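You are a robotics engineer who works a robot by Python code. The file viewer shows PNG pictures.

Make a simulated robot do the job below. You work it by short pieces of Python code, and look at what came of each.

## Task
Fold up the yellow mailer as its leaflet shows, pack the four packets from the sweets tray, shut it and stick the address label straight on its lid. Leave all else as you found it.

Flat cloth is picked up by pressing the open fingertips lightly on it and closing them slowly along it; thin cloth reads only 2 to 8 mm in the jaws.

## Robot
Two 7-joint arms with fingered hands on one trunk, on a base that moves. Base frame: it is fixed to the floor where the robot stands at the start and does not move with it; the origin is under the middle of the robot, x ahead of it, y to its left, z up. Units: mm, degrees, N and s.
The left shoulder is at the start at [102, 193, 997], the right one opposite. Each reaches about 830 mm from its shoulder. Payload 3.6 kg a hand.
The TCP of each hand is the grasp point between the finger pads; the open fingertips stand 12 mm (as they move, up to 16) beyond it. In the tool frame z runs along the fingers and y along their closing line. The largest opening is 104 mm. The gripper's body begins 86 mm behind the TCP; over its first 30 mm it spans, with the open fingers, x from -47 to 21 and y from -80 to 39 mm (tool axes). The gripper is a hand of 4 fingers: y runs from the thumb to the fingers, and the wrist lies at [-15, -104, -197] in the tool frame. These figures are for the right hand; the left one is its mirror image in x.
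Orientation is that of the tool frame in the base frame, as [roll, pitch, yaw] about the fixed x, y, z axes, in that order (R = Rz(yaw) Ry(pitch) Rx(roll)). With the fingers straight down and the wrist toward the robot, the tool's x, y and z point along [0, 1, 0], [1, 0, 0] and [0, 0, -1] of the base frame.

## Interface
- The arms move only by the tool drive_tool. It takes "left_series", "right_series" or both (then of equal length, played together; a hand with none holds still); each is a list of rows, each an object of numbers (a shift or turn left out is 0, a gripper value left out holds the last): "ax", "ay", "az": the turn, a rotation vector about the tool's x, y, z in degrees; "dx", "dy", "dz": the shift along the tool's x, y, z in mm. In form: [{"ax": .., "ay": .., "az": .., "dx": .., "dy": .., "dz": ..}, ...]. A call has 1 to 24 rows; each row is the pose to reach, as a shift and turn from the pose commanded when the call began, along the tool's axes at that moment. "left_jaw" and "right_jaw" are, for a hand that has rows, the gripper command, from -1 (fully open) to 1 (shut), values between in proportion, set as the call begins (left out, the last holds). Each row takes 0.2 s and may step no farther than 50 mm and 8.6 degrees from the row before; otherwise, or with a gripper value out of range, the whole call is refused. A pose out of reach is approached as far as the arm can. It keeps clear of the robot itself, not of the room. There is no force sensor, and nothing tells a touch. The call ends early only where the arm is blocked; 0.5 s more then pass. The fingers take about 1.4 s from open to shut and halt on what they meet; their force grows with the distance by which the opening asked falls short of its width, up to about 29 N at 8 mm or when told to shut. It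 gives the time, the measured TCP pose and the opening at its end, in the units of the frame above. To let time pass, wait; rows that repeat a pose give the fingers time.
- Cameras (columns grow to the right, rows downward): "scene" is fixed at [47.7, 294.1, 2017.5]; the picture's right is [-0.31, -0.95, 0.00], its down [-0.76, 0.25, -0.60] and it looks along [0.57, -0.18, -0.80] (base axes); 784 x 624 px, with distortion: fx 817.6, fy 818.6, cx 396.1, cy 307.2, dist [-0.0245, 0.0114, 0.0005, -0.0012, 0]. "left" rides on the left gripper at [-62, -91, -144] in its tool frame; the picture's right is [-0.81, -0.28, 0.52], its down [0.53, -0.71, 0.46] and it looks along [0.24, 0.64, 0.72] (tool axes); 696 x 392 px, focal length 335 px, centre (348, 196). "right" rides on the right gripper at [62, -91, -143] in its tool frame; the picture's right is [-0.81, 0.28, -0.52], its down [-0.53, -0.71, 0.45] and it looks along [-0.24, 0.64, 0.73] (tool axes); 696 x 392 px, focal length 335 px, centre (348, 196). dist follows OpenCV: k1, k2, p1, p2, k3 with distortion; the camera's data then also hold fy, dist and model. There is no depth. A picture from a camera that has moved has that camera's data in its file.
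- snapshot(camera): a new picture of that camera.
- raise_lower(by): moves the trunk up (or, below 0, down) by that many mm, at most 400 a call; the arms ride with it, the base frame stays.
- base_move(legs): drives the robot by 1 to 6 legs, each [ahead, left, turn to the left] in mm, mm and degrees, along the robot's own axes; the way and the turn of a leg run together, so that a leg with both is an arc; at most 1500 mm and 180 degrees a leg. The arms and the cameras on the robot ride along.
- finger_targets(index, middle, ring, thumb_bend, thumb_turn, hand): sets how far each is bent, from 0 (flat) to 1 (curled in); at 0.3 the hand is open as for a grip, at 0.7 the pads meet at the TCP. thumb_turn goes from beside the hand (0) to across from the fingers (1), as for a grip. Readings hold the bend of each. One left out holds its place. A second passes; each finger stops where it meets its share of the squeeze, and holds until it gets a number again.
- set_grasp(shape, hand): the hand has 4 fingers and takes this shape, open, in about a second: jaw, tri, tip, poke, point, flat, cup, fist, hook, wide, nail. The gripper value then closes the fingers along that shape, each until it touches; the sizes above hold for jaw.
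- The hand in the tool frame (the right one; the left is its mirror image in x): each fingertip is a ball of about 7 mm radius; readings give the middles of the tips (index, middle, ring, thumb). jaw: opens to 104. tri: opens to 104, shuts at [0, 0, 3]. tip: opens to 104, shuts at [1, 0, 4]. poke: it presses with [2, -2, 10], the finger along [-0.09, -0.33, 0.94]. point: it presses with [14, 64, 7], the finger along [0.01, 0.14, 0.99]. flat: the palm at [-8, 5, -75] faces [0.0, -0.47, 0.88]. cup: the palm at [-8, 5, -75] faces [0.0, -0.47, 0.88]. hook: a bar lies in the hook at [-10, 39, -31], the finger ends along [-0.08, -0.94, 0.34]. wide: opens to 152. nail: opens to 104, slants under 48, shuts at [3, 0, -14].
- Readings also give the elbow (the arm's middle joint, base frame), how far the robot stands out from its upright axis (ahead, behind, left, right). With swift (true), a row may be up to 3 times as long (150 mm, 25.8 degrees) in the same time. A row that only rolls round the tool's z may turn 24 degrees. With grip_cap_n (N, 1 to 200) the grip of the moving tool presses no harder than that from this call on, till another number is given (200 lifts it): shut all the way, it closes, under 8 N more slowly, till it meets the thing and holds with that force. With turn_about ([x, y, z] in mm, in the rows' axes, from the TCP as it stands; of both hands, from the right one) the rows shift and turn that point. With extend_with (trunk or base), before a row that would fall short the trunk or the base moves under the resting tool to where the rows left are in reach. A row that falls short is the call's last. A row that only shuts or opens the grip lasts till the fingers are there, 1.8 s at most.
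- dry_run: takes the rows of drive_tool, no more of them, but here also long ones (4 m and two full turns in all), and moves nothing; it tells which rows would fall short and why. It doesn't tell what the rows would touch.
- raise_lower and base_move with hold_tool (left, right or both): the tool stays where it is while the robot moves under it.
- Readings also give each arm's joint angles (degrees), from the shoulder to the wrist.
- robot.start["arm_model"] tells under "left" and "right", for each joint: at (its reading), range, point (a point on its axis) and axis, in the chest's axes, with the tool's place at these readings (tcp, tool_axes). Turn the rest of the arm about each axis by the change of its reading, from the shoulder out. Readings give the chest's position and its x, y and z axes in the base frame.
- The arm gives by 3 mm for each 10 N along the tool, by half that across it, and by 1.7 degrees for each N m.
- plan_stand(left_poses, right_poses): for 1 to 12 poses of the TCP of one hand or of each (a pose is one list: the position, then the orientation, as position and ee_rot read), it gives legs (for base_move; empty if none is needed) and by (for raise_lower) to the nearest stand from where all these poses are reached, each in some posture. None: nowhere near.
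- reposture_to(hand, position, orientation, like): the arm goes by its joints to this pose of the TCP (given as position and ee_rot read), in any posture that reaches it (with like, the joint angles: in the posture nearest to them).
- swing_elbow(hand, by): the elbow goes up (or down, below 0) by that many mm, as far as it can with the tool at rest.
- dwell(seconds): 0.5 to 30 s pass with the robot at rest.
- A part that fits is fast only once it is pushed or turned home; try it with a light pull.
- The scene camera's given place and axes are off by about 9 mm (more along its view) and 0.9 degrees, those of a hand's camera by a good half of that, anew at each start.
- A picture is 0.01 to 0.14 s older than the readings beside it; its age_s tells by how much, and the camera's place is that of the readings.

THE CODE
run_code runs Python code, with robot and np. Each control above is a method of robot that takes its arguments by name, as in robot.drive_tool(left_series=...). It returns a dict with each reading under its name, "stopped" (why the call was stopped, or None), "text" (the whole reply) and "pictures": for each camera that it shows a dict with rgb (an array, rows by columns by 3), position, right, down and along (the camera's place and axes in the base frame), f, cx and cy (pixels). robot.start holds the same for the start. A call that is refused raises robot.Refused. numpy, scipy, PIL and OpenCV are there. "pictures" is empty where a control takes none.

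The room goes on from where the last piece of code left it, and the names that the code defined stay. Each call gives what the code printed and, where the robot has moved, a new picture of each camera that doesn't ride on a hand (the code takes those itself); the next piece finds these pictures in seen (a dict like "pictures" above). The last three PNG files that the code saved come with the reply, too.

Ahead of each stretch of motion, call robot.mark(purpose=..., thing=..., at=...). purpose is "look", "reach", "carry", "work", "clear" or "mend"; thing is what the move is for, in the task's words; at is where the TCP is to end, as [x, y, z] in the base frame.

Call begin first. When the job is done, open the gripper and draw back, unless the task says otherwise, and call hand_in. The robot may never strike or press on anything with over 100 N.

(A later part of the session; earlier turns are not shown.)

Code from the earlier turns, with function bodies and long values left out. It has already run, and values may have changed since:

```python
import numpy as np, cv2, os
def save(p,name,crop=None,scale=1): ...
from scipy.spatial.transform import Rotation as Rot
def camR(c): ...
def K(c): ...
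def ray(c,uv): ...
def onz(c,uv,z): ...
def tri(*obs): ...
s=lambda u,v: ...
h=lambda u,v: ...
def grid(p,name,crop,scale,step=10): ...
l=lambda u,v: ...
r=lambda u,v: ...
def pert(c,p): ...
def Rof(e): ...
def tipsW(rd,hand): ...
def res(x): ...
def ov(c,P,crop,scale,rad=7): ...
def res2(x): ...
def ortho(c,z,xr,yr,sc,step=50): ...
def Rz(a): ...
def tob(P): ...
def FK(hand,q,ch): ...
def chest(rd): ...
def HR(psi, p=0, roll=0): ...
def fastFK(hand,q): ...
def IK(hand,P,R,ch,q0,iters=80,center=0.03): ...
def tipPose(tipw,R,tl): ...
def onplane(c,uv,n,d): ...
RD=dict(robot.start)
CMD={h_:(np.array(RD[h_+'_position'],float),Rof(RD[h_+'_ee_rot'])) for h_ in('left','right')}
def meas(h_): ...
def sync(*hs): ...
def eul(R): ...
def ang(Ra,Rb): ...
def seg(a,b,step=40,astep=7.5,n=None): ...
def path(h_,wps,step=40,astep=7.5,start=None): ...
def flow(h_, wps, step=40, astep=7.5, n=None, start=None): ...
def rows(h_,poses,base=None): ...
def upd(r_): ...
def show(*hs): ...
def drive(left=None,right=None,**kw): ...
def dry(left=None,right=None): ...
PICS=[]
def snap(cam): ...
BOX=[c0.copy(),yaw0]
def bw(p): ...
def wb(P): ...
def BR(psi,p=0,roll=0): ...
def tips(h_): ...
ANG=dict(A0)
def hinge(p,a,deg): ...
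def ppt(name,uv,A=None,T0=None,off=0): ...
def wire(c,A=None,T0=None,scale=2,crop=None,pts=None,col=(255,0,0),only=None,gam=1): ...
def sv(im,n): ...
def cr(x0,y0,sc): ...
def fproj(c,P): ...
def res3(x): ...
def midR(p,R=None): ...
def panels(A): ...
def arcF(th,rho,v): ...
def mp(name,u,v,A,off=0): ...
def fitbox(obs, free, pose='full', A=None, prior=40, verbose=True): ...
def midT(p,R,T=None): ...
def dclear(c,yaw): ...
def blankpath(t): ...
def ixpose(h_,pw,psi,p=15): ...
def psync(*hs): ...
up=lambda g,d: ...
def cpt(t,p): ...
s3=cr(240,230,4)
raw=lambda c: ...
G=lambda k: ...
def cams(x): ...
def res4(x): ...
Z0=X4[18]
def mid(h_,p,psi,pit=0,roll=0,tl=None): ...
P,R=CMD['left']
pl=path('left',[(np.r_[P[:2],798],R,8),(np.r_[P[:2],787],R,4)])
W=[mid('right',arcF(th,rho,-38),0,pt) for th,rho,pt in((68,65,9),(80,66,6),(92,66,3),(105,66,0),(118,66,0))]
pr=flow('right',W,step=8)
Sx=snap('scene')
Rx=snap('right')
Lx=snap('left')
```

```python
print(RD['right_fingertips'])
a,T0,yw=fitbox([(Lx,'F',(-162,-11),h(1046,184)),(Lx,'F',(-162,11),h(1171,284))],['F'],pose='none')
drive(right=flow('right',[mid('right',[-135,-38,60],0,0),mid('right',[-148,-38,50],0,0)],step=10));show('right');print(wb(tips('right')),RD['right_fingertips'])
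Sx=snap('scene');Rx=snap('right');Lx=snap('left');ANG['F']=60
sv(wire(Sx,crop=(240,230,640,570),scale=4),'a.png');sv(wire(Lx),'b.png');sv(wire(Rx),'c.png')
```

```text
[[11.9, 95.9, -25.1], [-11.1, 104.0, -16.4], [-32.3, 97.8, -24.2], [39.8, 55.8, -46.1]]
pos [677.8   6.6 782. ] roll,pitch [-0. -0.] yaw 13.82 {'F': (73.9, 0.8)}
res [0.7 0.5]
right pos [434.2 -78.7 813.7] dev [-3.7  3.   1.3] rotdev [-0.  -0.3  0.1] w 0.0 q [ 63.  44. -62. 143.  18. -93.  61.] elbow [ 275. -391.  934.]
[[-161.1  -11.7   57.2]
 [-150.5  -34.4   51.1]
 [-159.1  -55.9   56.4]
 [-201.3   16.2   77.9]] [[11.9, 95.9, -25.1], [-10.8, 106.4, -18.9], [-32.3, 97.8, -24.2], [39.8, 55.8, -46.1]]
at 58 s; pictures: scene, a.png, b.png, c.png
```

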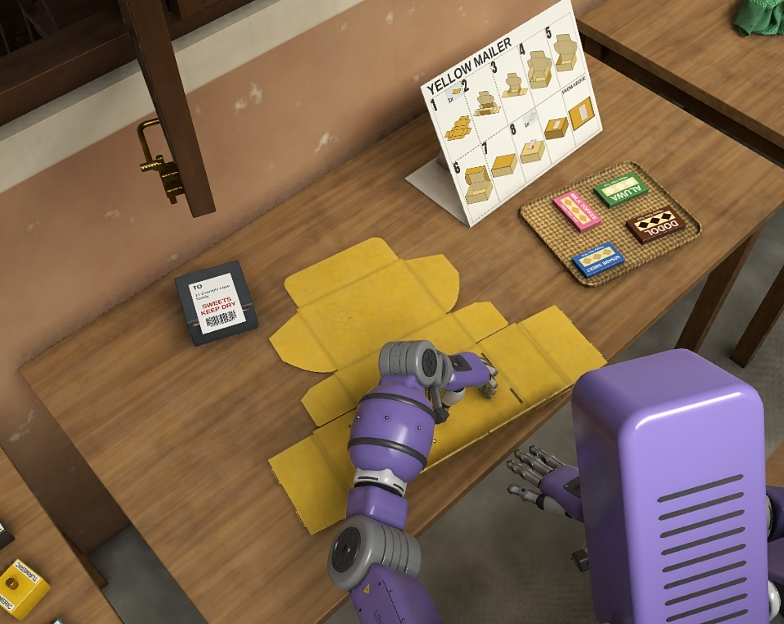

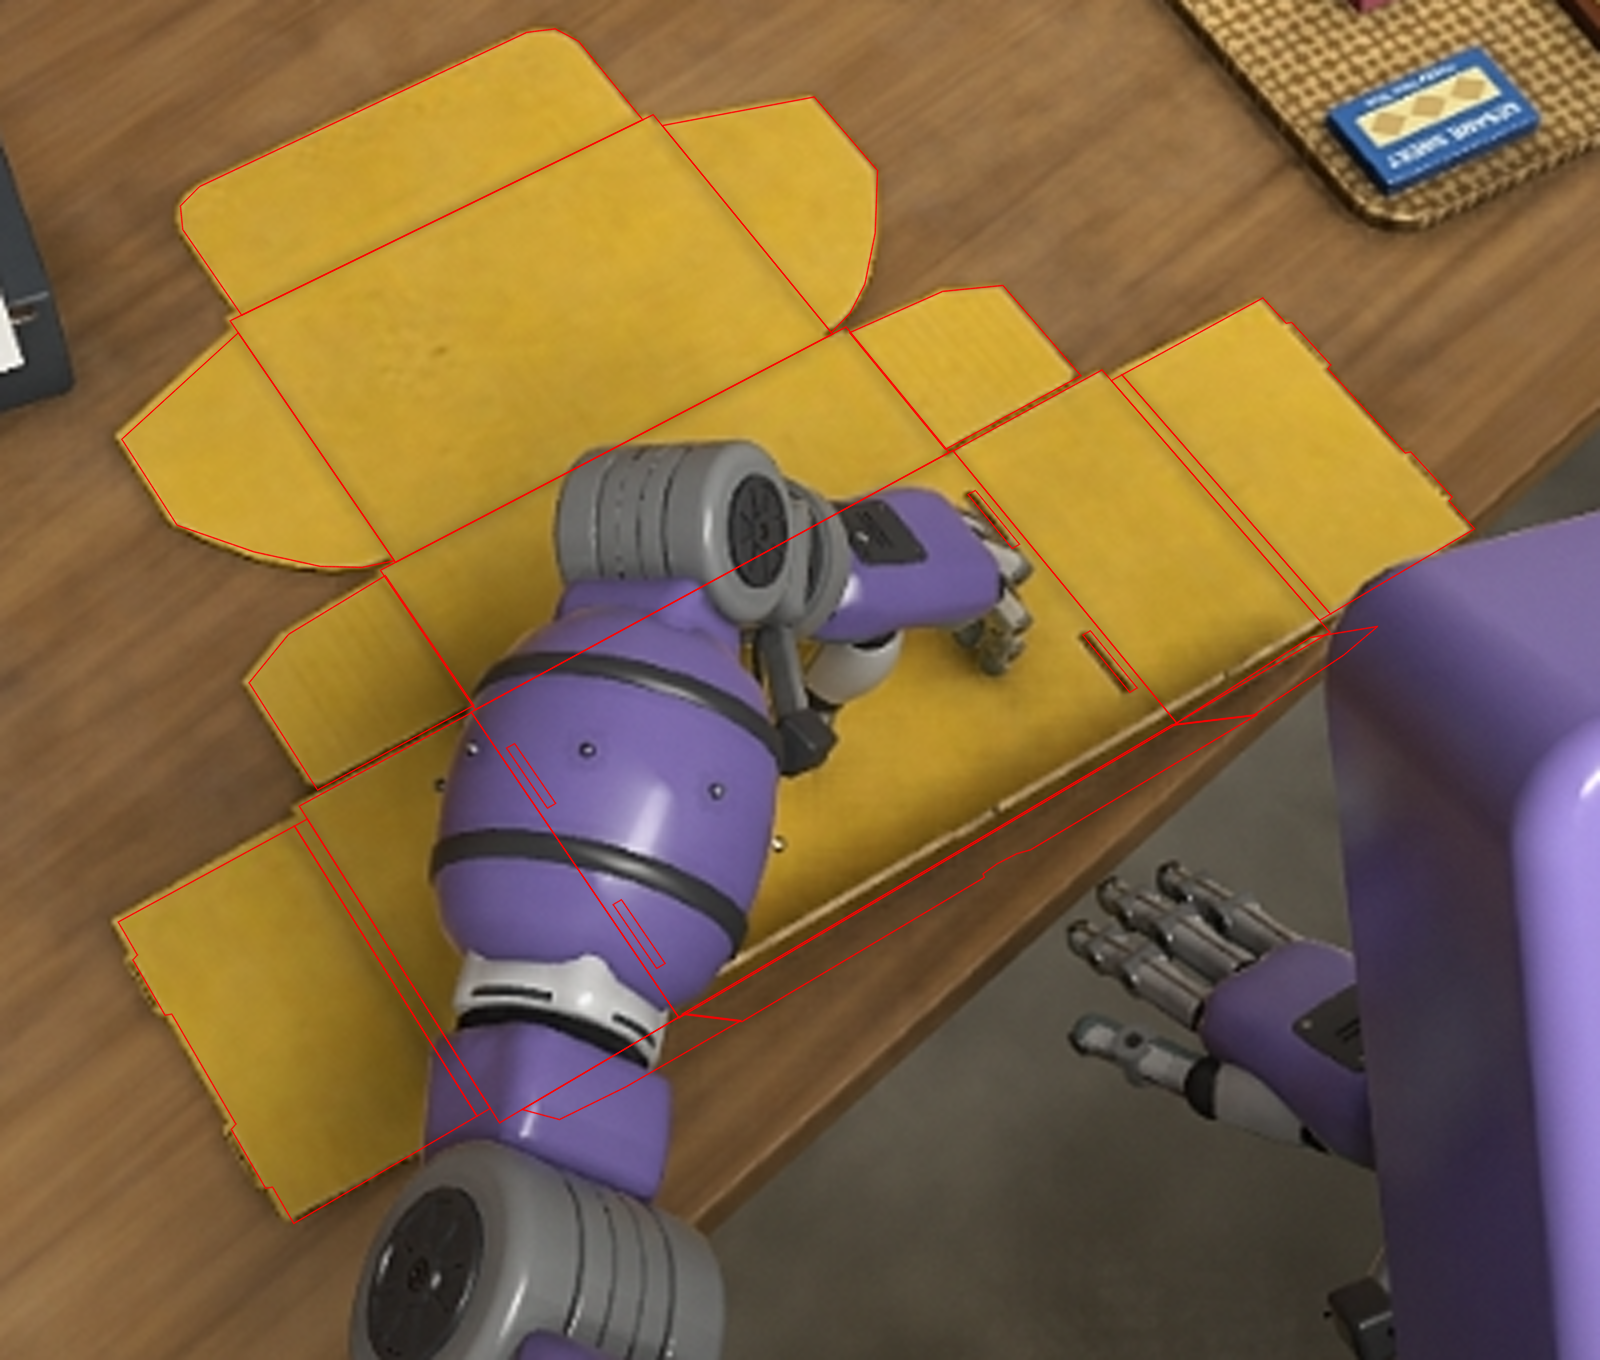

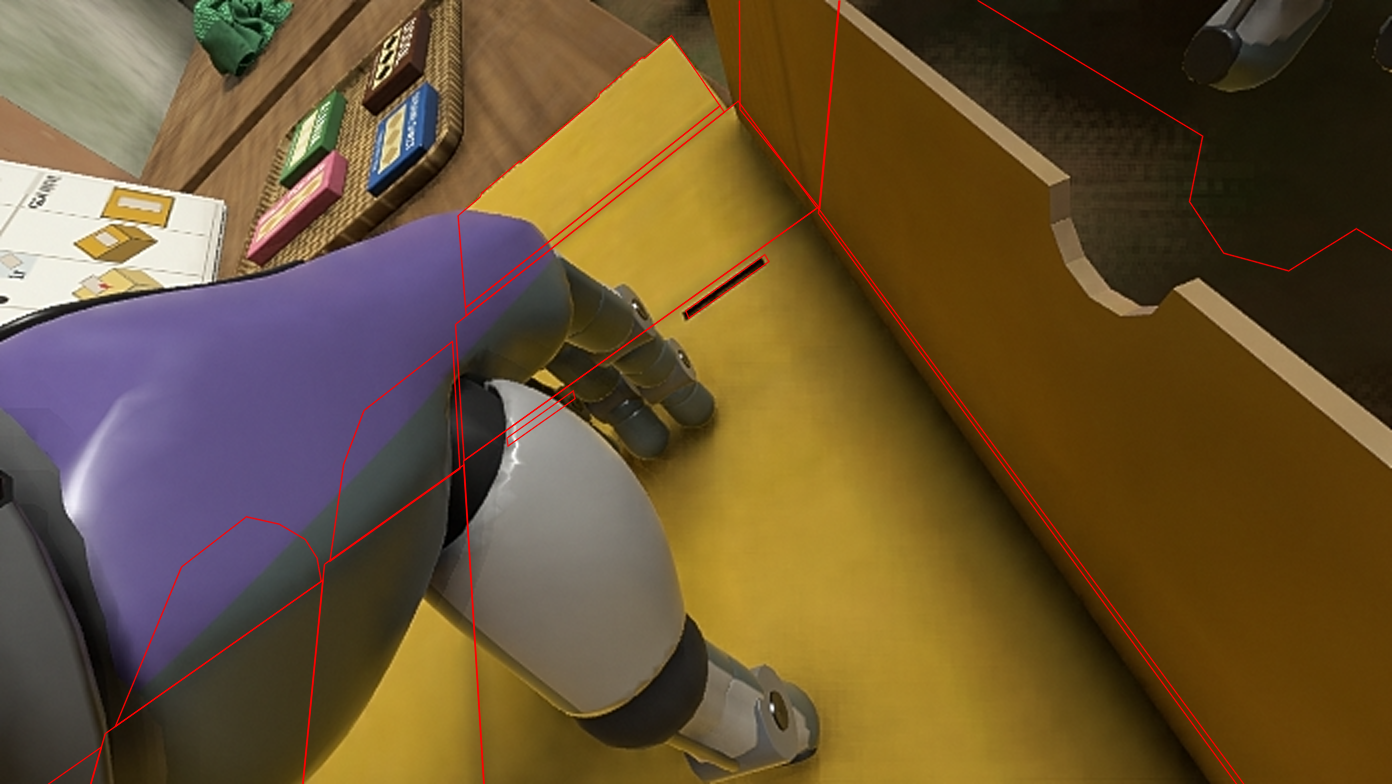

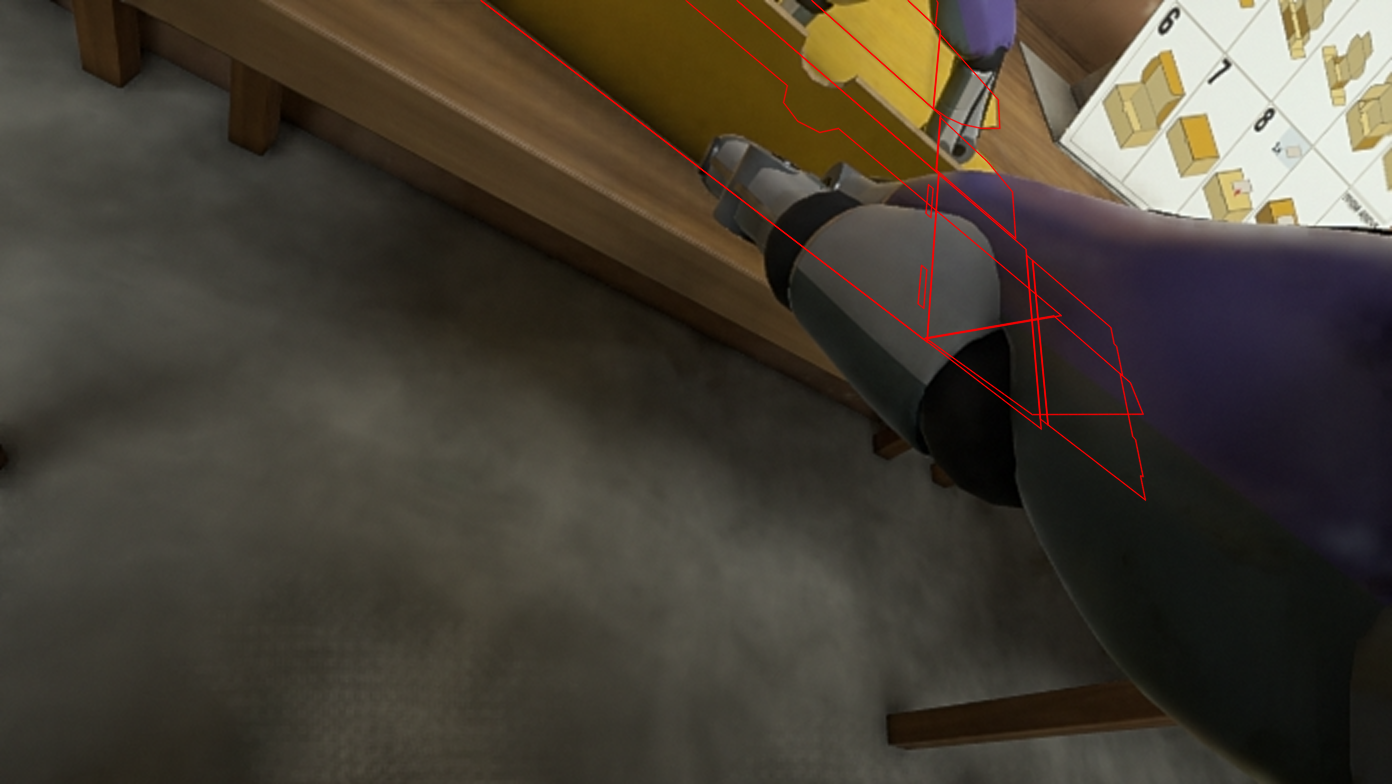

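```python
P,R=CMD['left'];d=Rz(BOX[1])@[32,0,0]
robot.mark(purpose='work',thing='front wall of the mailer, bend it past upright',at=mid('right',arcF(137,66,-38),0,-6)[0].round().tolist())
pl=path('left',[(P+[0,0,14],R,7),(P+d+[0,0,14],R,16),(P+d+[0,0,6],R,8),(P+d+[0,0,1],R,5)])
pr=flow('right',[mid('right',arcF(70,66,-38),0,0)],n=len(pl))
drive(left=pl,right=pr)
W=[mid('right',arcF(th,rho,-38),0,pt) for th,rho,pt in((85,66,0),(100,66,0),(115,66,-3),(127,66,-6),(137,66,-8))]
pr=flow('right',W,step=9);print(len(pr))
drive(right=pr);show();print(RD['left_fingertips'],RD['right_fingertips']);print(wb(tips('left')),wb(tips('right')))
Sx=snap('scene');Rx=snap('right');Lx=snap('left');ANG['F']=134
sv(wire(Sx,crop=(240,230,640,570),scale=4),'a.png');sv(wire(Lx),'b.png');sv(wire(Rx),'c.png')
```

```text
9
left pos [703.7 -18.1 794.9] dev [ 1.4 -0.6  6.9] rotdev [-0.5 -0.5 -0.1] w 81.4 q [ 92.   3. -43.  40.  69. -70. -58.] elbow [ 420.  188. 1002.]
right pos [537.8 -54.6 828.5] dev [-4.   1.5  1.1] rotdev [-0.  -0.2  0.1] w 0.0 q [ 76.  31. -56. 118.  35. -93.  50.] elbow [ 342. -337.  945.]
[[-5.4, 46.2, 3.9], [11.3, 48.2, 4.6], [27.8, 45.9, 0.0], [0.0, -47.2, 3.4]] [[11.9, 95.9, -25.1], [-10.4, 106.4, -20.5], [-32.3, 97.8, -24.2], [39.8, 55.8, -46.1]]
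[[ 13.9 -75.6   9.3]
 [ 30.6 -77.6   8.8]
 [ 47.  -75.3  13.5]
 [ 19.5  17.8   8.9]] [[-52.1 -13.1  58.2]
 [-42.3 -35.4  52.3]
 [-50.3 -57.3  57.1]
 [-89.   14.8  84.4]]
at 62 s; pictures: scene, a.png, b.png, c.png
```

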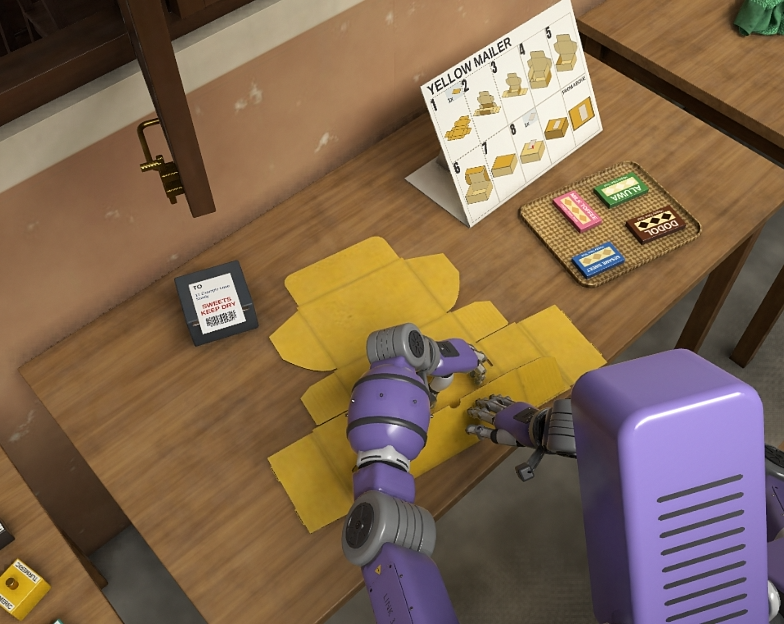

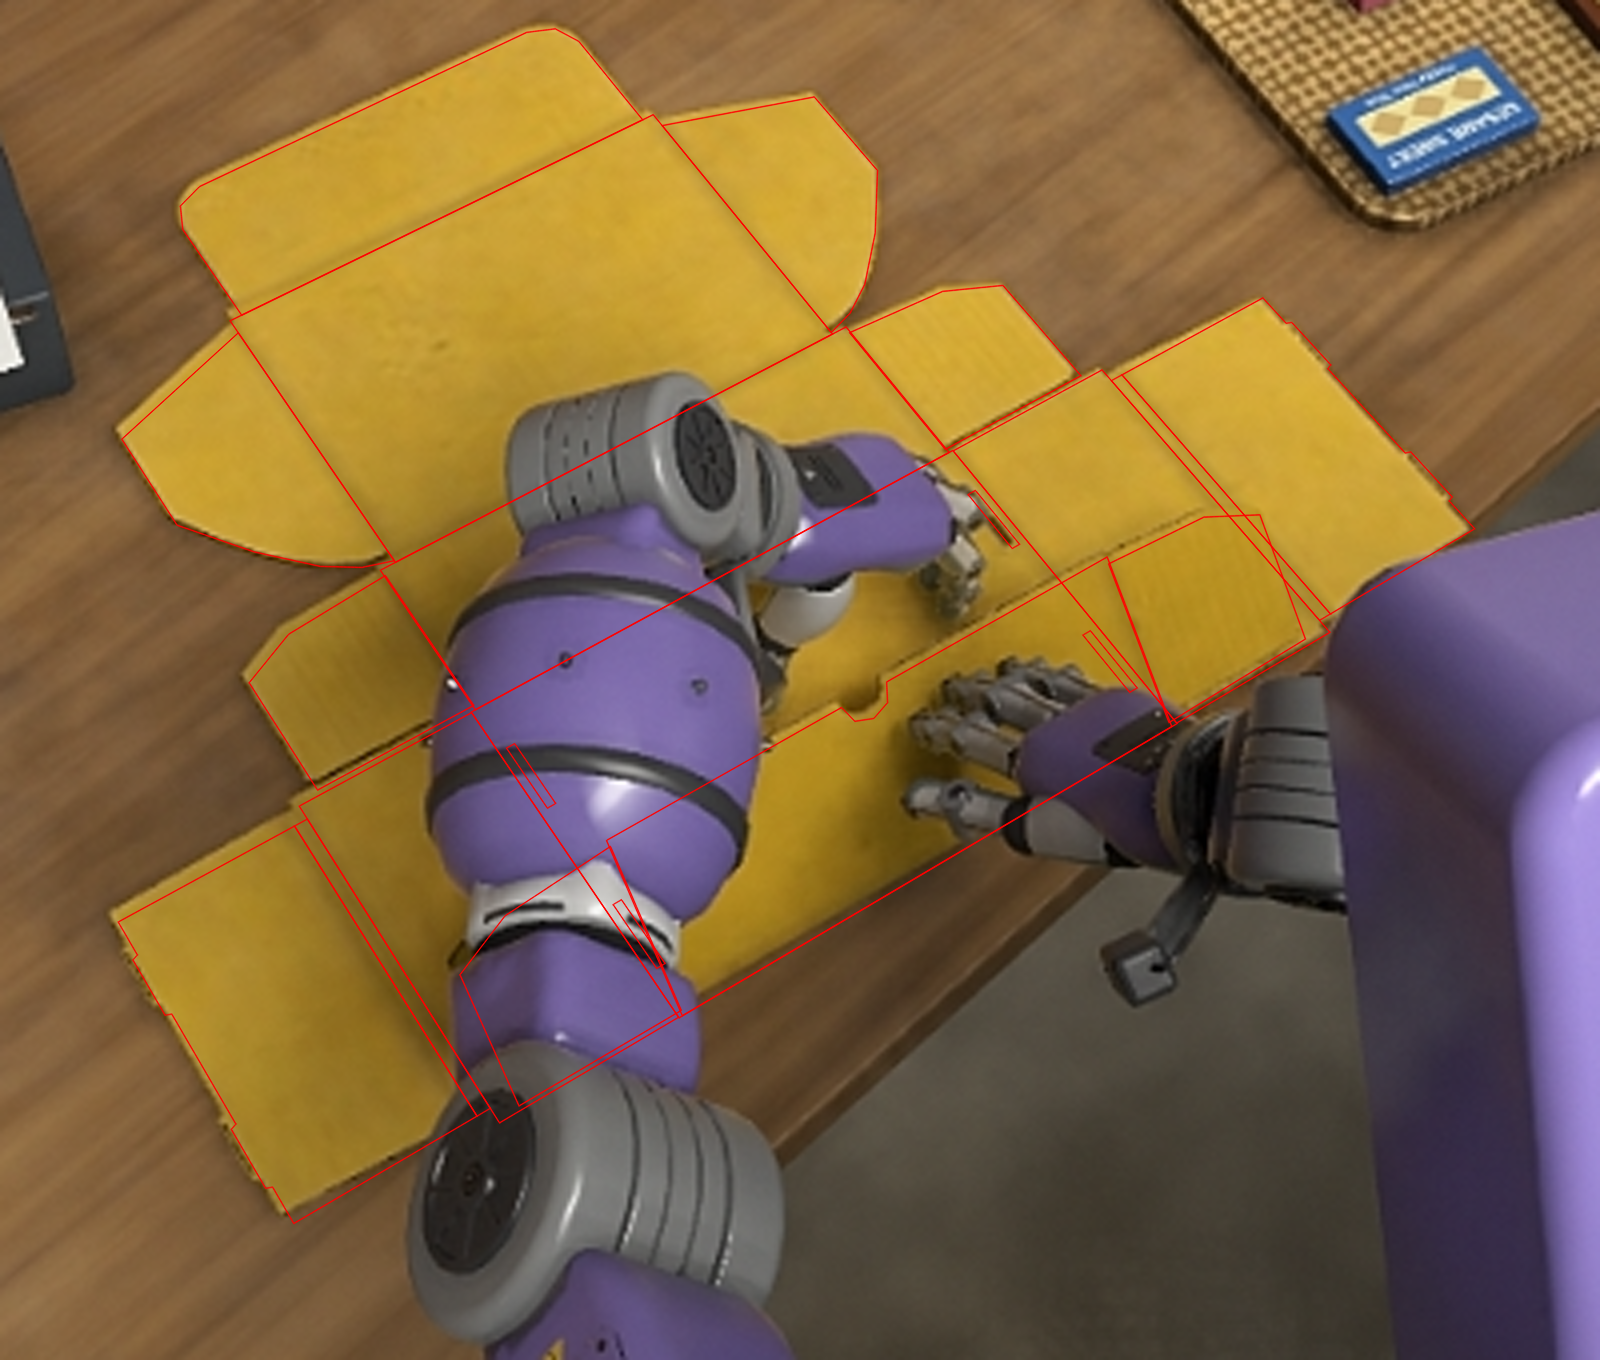

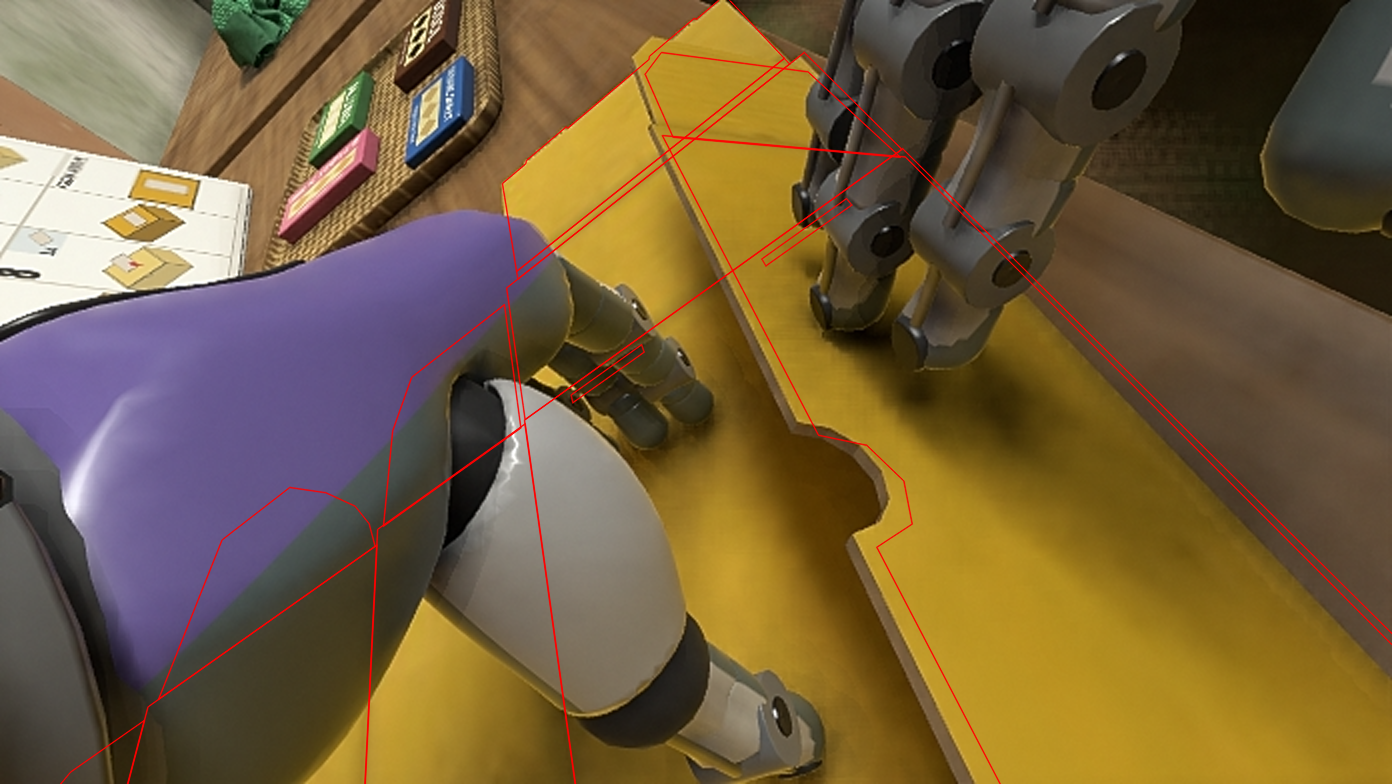

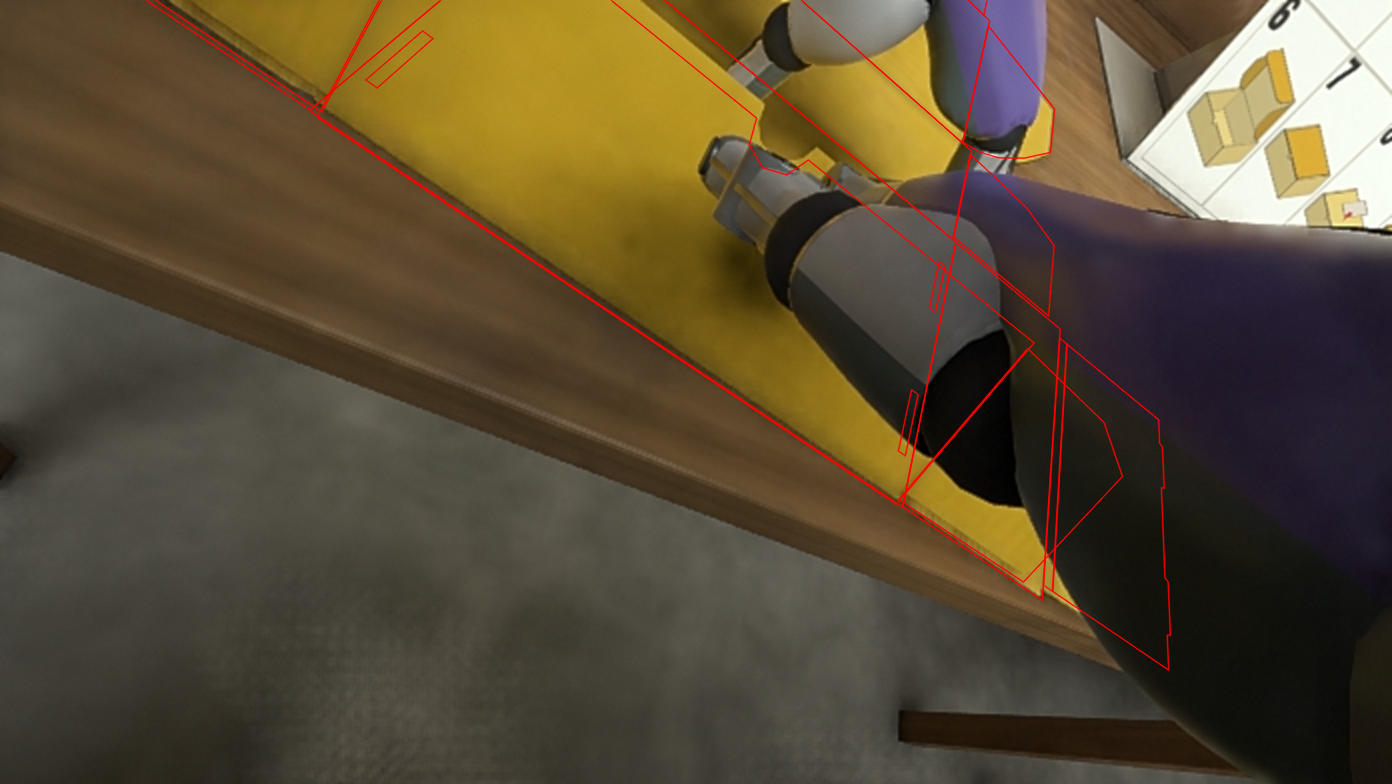

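```python
robot.mark(purpose='clear',thing='front wall of the mailer',at=mid('right',[-105,-38,74],0,-4)[0].round().tolist())
drive(right=flow('right',[mid('right',arcF(115,66,-38),0,-6),mid('right',arcF(95,67,-38),0,-4),mid('right',[-102,-38,72],0,-4)],step=13));show('right');print(wb(tips('right')))
Sx=snap('scene');Rx=snap('right');Lx=snap('left');ANG['F']=90
save(Sx,'a.png',(240,230,640,570),4);sv(wire(Lx),'b.png');sv(wire(Rx),'c.png')
```

```text
right pos [476.7 -70.  841.7] dev [-4.7  1.  -0.2] rotdev [ 0.  -0.2 -0.1] w 0.0 q [ 71.  38. -56. 135.  30. -97.  57.] elbow [ 315. -366.  944.]
[[-116.1  -13.8   78.3]
 [-105.1  -36.6   73.1]
 [-114.4  -58.    77.3]
 [-154.7   14.2  101.9]]
at 63 s; pictures: scene, a.png, b.png, c.png
```

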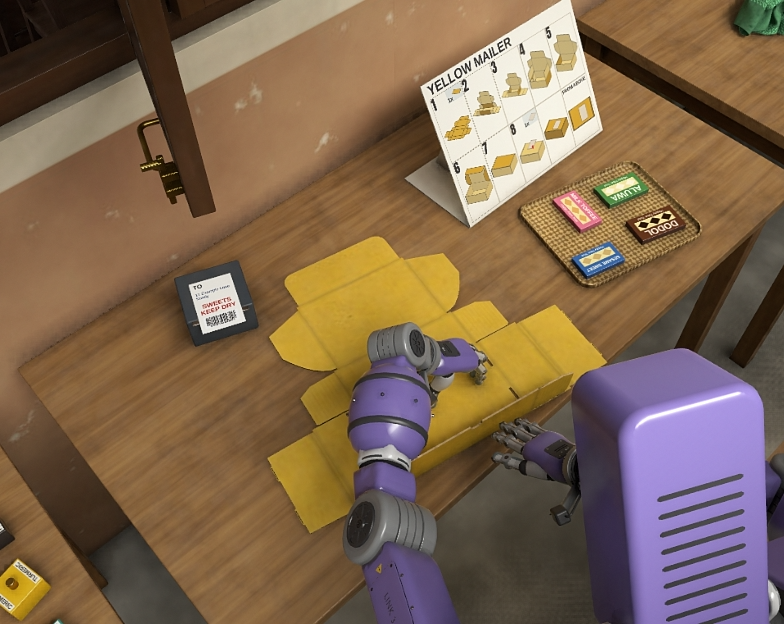

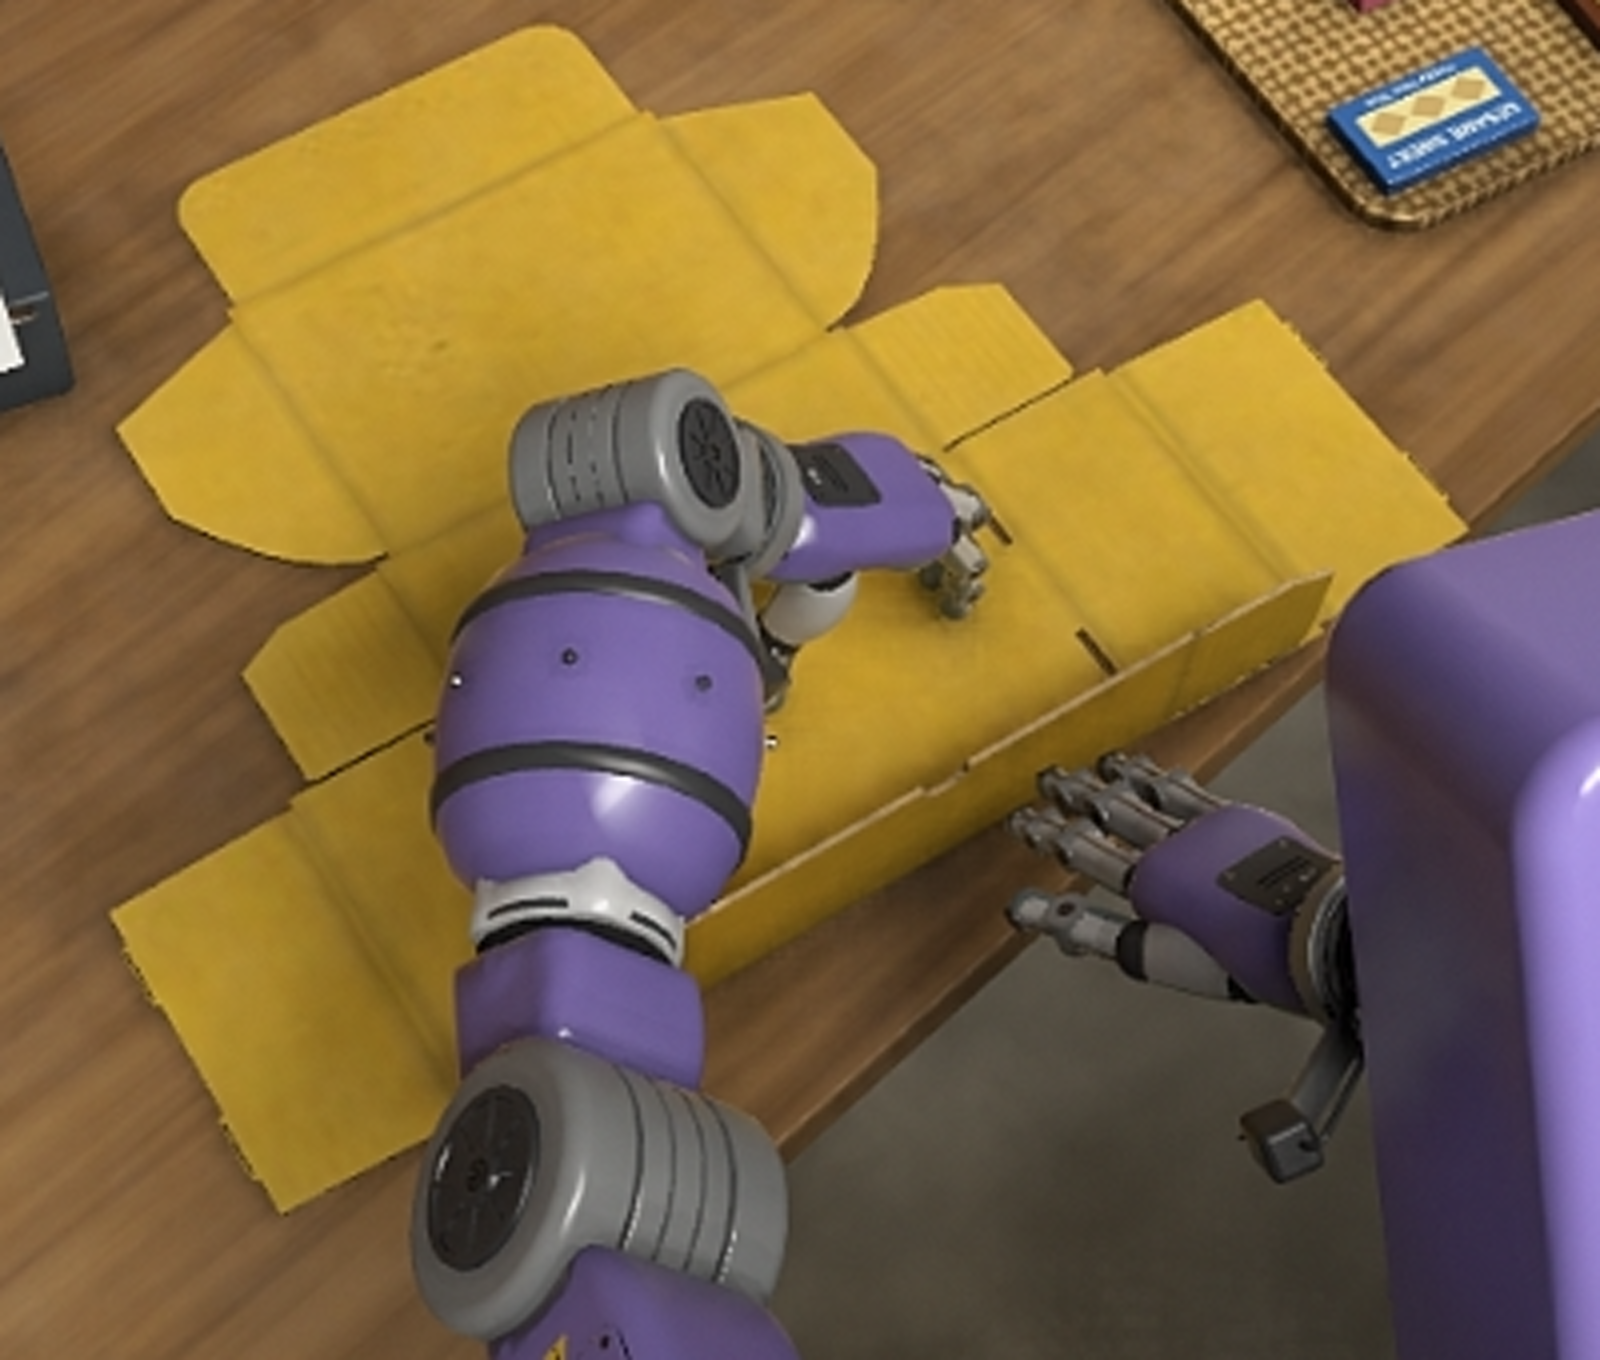

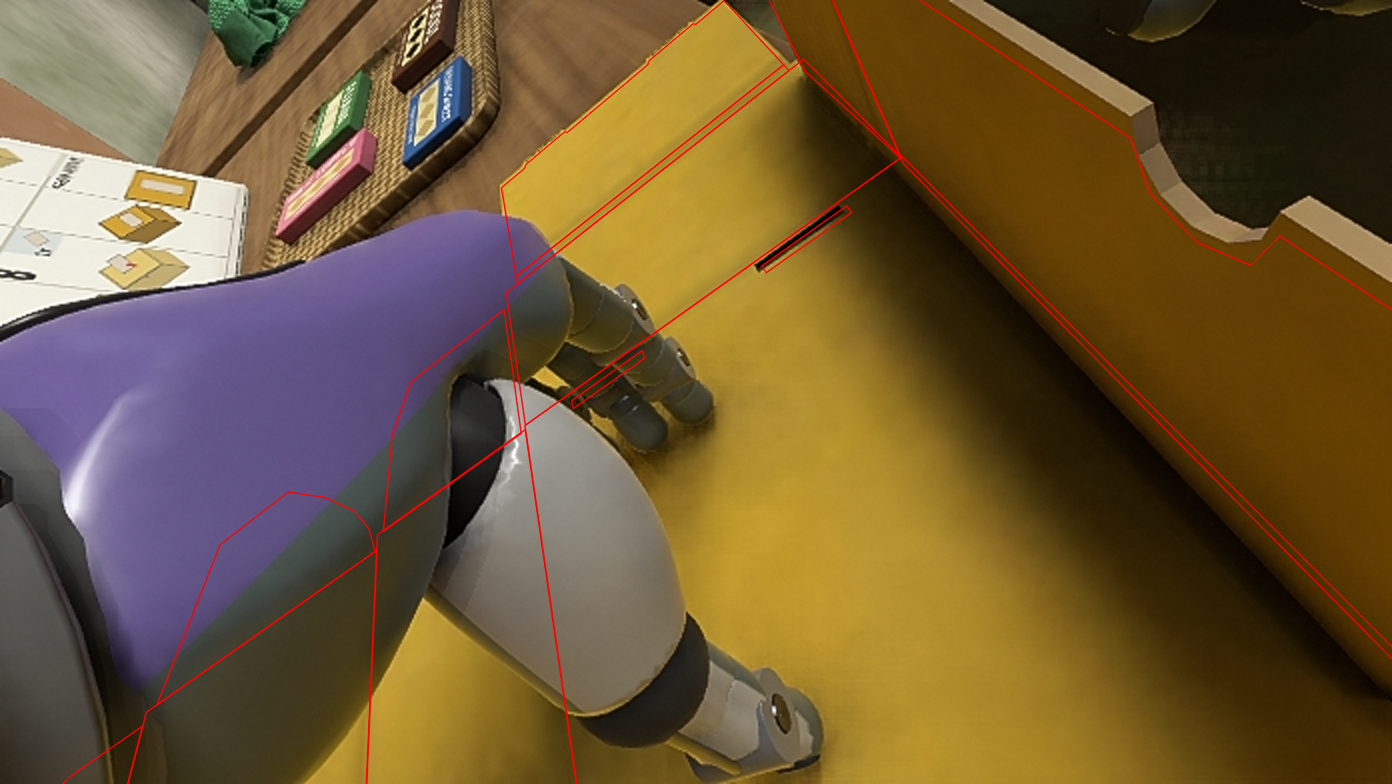

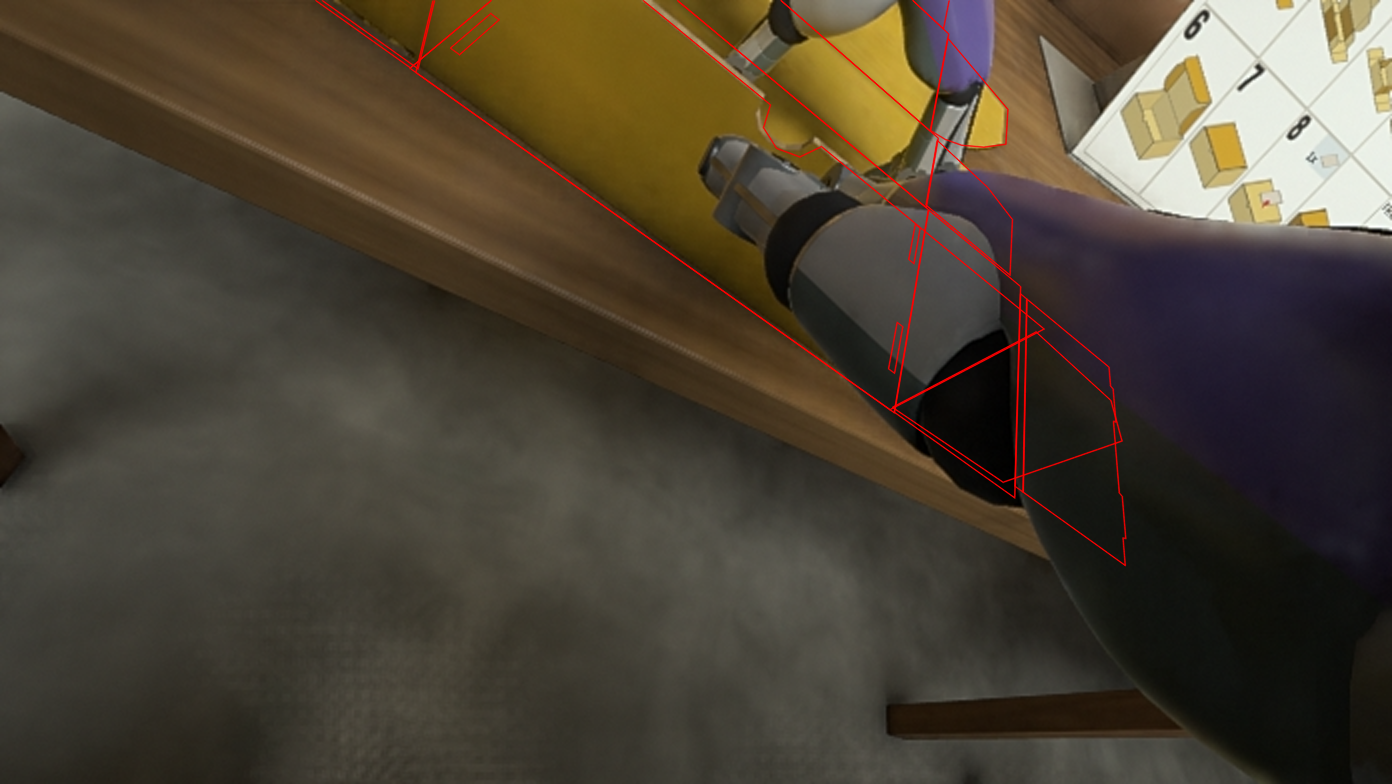

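```python
def hinge(p,a,deg):
    T=np.eye(4);R=Rot.from_rotvec(np.array(a,float)*np.radians(deg)).as_matrix();T[:3,:3]=R;p=np.array([p[0],p[1],0.]);T[:3,3]=p-R@p;return T
obs=[(Sx,'base',(81.6,-122.6),s3(946,449)),(Sx,'fR',(74,-293.4),s3(1259,297)),(Sx,'fL',(74,293.4),s3(110,913)),(Sx,'fL',(-74,293.4),s3(284,1214)),(Sx,'eBL',(143.5,196.5),s3(242,675)),(Sx,'eBR',(143.5,-196.5),s3(1000,283)),(Sx,'wL',(283.5,186),s3(116,430)),(Sx,'wR',(283.5,-186),s3(811,92)),(Sx,'lid',(163.5,114.5),s3(388,554)),(Sx,'lid',(163.5,-114.5),s3(827,330)),(Sx,'F',(-161.6,11.2),s3(920,789)),(Sx,'F',(-161.6,-11.2),s3(964,763)),(Sx,'eFR',(-143.5,-196.5),s3(1332,571)),
(Lx,'F',(-161.6,-11.2),h(1131,117)),(Lx,'F',(-161.6,11.2),h(1283,213)),(Lx,'base',(-42.2,-118.2),h(801,237)),(Lx,'fR',(74,-293.4),h(501,185)),(Rx,'F',(-161.6,11.2),h(765,92)),(Rx,'F',(-161.6,-11.2),h(818,138))]
a,T0,yw=fitbox(obs,['F','eFR'],pose='flat');ANG.update(a);BOX[:]=[np.r_[T0[0][:2],Z0],yw]
print('leg foot',onz(Rx,h(888,705),0),onz(Rx,h(890,737),0))
def chest_at(x,y,hd,rd=None):
    rd=rd or RD;bx,by,bh=rd['robot x, y, heading'];cp,cR=chest(rd);loc=Rz(-bh)@(cp-[bx,by,0]);return (Rz(hd)@loc+[x,y,0],Rz(hd-bh)@cR)
def arcB(th,rho,v,off=9):
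    t=np.radians(th);return np.array([82.5+rho*np.cos(t)+off*np.sin(t),v,rho*np.sin(t)-off*np.cos(t)])
FI=np.array([11.9,96,-24.])
key=[('left','pre',mid('left',[160,225,14],-85,5,0,FI)),('left','ins',mid('left',[160,100,10],-88,5,0,FI)),('left','45',mid('left',arcB(45,78,100),-90,5,0,FI)),('left','90',mid('left',arcB(90,76,100),-92,3,0,FI)),('left','140',mid('left',arcB(140,74,100),-92,0,0,FI)),
('right','pinch',(bw([-83,45,58]),BR(0))),('right','lift',(bw([-83,40,110]),BR(0))),('right','strad',(bw([-82,40,14]),BR(0,-4))),
('right','flap0',mid('right',[-30,-275,10],90,5)),('right','flap1',mid('right',[0,-125,165],90,0)),('left','flap0',mid('left',[-30,275,10],-90,5)),('left','flap1',mid('left',[0,125,165],-90,0))]
for stand in((235,-50,13.6),(250,-40,10)):
    print(stand)
    for hd,n,(P,R) in key:
        q,e,pts=IK(hd,P,R,chest_at(*stand),[70,40,-40,100,70,-80,0]);print(f'  {hd:5s} {n:8s} err {e:5.1f}',q.round(0),'elbow',pts[3].round(0),'wrist',pts[5].round(0))
```

```text
pos [679.2   6.6 784.7] roll,pitch [0.2 0.1] yaw 13.64 {'F': (89.6, 0.4), 'eFR': (-1.2, 1.7)}
res [0.7 0.9 0.9 1.1 0.9 0.6 0.9 0.8 0.9 0.9 2.2 2.9 1.9 1.  3.9 0.5 1.4 5.  4.3]
leg foot [ 984.7 -801.    -0. ] [ 939.6 -826.5    0. ]
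(235, -50, 13.6)
  left  pre      err   0.0 [ 92.  29. -42.  27.  92. -86. -99.] elbow [ 487.  346. 1014.] wrist [738. 475. 951.]
  left  ins      err   0.0 [ 88.  23. -48.  43.  92. -78. -84.] elbow [495. 317. 990.] wrist [779. 356. 947.]
  left  45       err   0.0 [ 90.  29. -52.  55.  97. -79. -77.] elbow [ 482.  343. 1001.] wrist [771. 353. 986.]
  left  90       err   0.0 [ 89.  40. -57.  77. 100. -77. -66.] elbow [ 444.  385. 1010.] wrist [ 729.  336. 1021.]
  left  140      err   0.0 [ 83.  48. -58.  94.  97. -72. -58.] elbow [ 399.  410. 1005.] wrist [ 672.  313. 1010.]
  right pinch    err   0.0 [ 113.   21. -107.  139.   38. -102.  119.] elbow [ 669. -231. 1082.] wrist [ 490.   -8. 1037.]
  right lift     err   0.0 [ 126.   21. -105.  143.   51.  -99.  123.] elbow [ 673. -230. 1152.] wrist [ 491.  -13. 1089.]
  right strad    err   0.0 [  94.   26.  -97.  134.   28. -103.  104.] elbow [ 639. -266.  999.] wrist [ 506.  -10. 1000.]
  right flap0    err   0.0 [  48.   68.  -24.   71.  113.  -88. -104.] elbow [ 491. -479. 1017.] wrist [ 772. -485.  951.]
  right flap1    err   0.0 [ 83.  73. -46. 104. 115. -82. -63.] elbow [ 526. -479. 1081.] wrist [ 763. -318. 1125.]
  left  flap0    err   0.0 [ 43.  66. -22.  91. 108. -78. -88.] elbow [ 255.  440. 1002.] wrist [536. 487. 951.]
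  left  flap1    err   0.0 [ 91.  64. -54. 113. 108. -76. -46.] elbow [ 347.  452. 1067.] wrist [ 604.  334. 1125.]
(250, -40, 10)
  left  pre      err   0.0 [ 82.  41. -43.  49.  99. -82. -89.] elbow [466. 387. 994.] wrist [738. 475. 951.]
  left  ins      err   0.0 [ 82.  33. -47.  59.  94. -75. -77.] elbow [491. 352. 976.] wrist [779. 356. 947.]
  left  45       err   0.0 [ 84.  38. -50.  67.  98. -77. -72.] elbow [482. 372. 992.] wrist [771. 353. 986.]
  left  90       err   0.0 [ 84.  47. -54.  86. 100. -75. -62.] elbow [ 448.  407. 1008.] wrist [ 729.  336. 1021.]
  left  140      err   0.0 [ 77.  55. -54. 102.  96. -70. -54.] elbow [ 406.  428. 1006.] wrist [ 672.  313. 1010.]
  right pinch    err   0.0 [ 113.   17. -108.  140.   38. -102.  120.] elbow [ 674. -227. 1083.] wrist [ 490.   -8. 1037.]
  right lift     err   0.0 [ 127.   17. -105.  144.   52.  -99.  125.] elbow [ 677. -225. 1156.] wrist [ 491.  -13. 1089.]
  right strad    err   0.0 [  90.   24.  -95.  135.   25. -106.  100.] elbow [ 631. -270.  977.] wrist [ 506.  -10. 1000.]
  right flap0    err   0.0 [  54.   67.  -31.   71.  113.  -88. -105.] elbow [ 491. -478. 1017.] wrist [ 772. -485.  951.]
  right flap1    err   0.0 [ 87.  71. -50. 105. 115. -83. -63.] elbow [ 526. -479. 1080.] wrist [ 763. -318. 1125.]
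  left  flap0    err   0.0 [ 22.  67.  -3.  97. 108. -76. -88.] elbow [ 255.  447. 1007.] wrist [536. 487. 951.]
  left  flap1    err   0.0 [ 81.  70. -46. 120. 108. -75. -44.] elbow [ 352.  465. 1069.] wrist [ 604.  334. 1125.]
at 63 s; pictures: none, as the robot has not moved
```

```python
HZ=0
def hinge(p,a,deg):
    T=np.eye(4);R=Rot.from_rotvec(np.array(a,float)*np.radians(deg)).as_matrix();T[:3,:3]=R;p=np.array([p[0],p[1],HZ]);T[:3,3]=p-R@p;return T
for HZ in(1,2,3): print(HZ);a,T0,yw=fitbox(obs,['F','eFR'],pose='flat')
for c in PICS:
    if c['cam']=='right' and abs(c['rd']['time']-19)<1.5: print('legs',c['rd']['time'],onz(c,h(25,388),0),onz(c,h(355,125),0),onz(c,h(240,47),0))
key=[('left','pre',mid('left',[160,225,14],-85,5,0,FI)),('left','ins',mid('left',[160,100,10],-88,5,0,FI)),
('right','pinch',(bw([-83,45,58]),BR(0))),('right','lift',(bw([-83,40,110]),BR(0))),('right','strad',(bw([-82,30,14]),BR(0,-4))),('right','strad20',(bw([-82,20,14]),BR(20,-4))),
('right','flap0',mid('right',[-30,-275,10],90,5))]
for stand in((225,-20,5),(205,-10,0),(200,-40,-3)):
    print(stand)
    for hd,n,(P,R) in key:
        q,e,pts=IK(hd,P,R,chest_at(*stand),[70,40,-40,100,70,-80,0]);print(f'  {hd:5s} {n:8s} err {e:5.1f}',q.round(0),'elbow(box)',wb(pts[3]).round(0),'wrist',wb(pts[5]).round(0))
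```

```text
1
pos [679.5   6.5 783.9] roll,pitch [0.1 0.1] yaw 13.59 {'F': (90.2, 0.4), 'eFR': (-1.1, 1.8)}
res [0.7 0.8 1.  1.  1.  0.6 1.1 0.9 1.  0.9 2.2 2.9 2.  0.7 3.8 1.2 1.3 5.  4.4]
2
pos [679.8   6.5 783.1] roll,pitch [0.1 0. ] yaw 13.55 {'F': (90.7, 0.4), 'eFR': (-1.0, 1.8)}
res [0.6 0.8 1.  0.9 1.  0.6 1.2 1.  1.  0.9 2.3 3.  2.1 0.5 3.6 2.1 1.3 5.  4.5]
3
pos [680.1   6.6 782.4] roll,pitch [ 0. -0.] yaw 13.51 {'F': (91.3, 0.4), 'eFR': (-1.0, 1.8)}
res [0.5 0.7 0.9 0.7 1.  0.5 1.2 1.  0.9 0.8 2.3 3.  2.2 0.6 3.5 2.9 1.4 5.1 4.8]
legs 18.7 [430.7 367.4   0. ] [966.7 619.2   0. ] [887.6 792.    0. ]
(225, -20, 5)
  left  pre      err   0.0 [ 79.  44. -39.  50.  98. -81. -87.] elbow(box) [-118.  431.  209.] wrist [168. 441. 169.]
  left  ins      err   0.0 [ 81.  35. -44.  58.  93. -75. -76.] elbow(box) [-100.  387.  193.] wrist [179. 316. 165.]
  right pinch    err   0.0 [ 109.   21. -103.  137.   35.  -99.  108.] elbow(box) [-117. -249.  284.] wrist [-187.   30.  255.]
  right lift     err   0.0 [ 123.   21. -102.  141.   48.  -95.  113.] elbow(box) [-109. -249.  356.] wrist [-187.   25.  307.]
  right strad    err   0.0 [ 93.  27. -95. 133.  27. -98.  94.] elbow(box) [-159. -274.  212.] wrist [-172.   15.  218.]
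  right strad20  err   0.0 [ 83.  35. -84. 135.  27. -85.  65.] elbow(box) [-204. -310.  188.] wrist [-162.  -25.  218.]
  right flap0    err   0.0 [  77.   57.  -50.   55.  111.  -93. -110.] elbow(box) [-286. -392.  234.] wrist [ -26. -500.  168.]
(205, -10, 0)
  left  pre      err   0.0 [ 76.  47. -35.  50.  98. -81. -87.] elbow(box) [-118.  433.  210.] wrist [168. 441. 169.]
  left  ins      err   0.0 [ 79.  38. -41.  57.  93. -74. -76.] elbow(box) [-100.  387.  194.] wrist [179. 316. 165.]
  right pinch    err   0.0 [ 107.   20. -100.  132.   34.  -95.   99.] elbow(box) [-164. -258.  274.] wrist [-187.   30.  255.]
  right lift     err   0.0 [ 120.   20. -100.  135.   47.  -92.  104.] elbow(box) [-155. -260.  343.] wrist [-187.   25.  307.]
  right strad    err   0.0 [ 93.  25. -93. 128.  28. -93.  88.] elbow(box) [-200. -273.  213.] wrist [-172.   15.  218.]
  right strad20  err   0.0 [ 85.  32. -83. 129.  30. -81.  59.] elbow(box) [-240. -302.  190.] wrist [-162.  -25.  218.]
  right flap0    err   0.0 [  90.   43.  -57.   35.  106.  -98. -118.] elbow(box) [-264. -352.  239.] wrist [ -26. -500.  168.]
(200, -40, -3)
  left  pre      err   0.0 [ 78.  49. -32.  40.  98. -85. -94.] elbow(box) [-113.  395.  220.] wrist [168. 441. 169.]
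  left  ins      err   0.0 [ 77.  42. -37.  53.  95. -77. -80.] elbow(box) [-104.  362.  200.] wrist [179. 316. 165.]
  right pinch    err   0.0 [ 108.   11. -100.  125.   36.  -93.   99.] elbow(box) [-172. -258.  278.] wrist [-187.   30.  255.]
  right lift     err   0.0 [121.  11. -99. 128.  48. -91. 103.] elbow(box) [-164. -261.  345.] wrist [-187.   25.  307.]
  right strad    err   0.0 [ 96.  15. -95. 121.  31. -92.  88.] elbow(box) [-201. -273.  219.] wrist [-172.   15.  218.]
  right strad20  err   0.0 [ 89.  23. -86. 122.  32. -81.  60.] elbow(box) [-237. -304.  193.] wrist [-162.  -25.  218.]
  right flap0    err   0.0 [  91.   38.  -58.   37.  105.  -96. -113.] elbow(box) [-277. -372.  235.] wrist [ -26. -500.  168.]
at 63 s; pictures: none, as the robot has not moved
```

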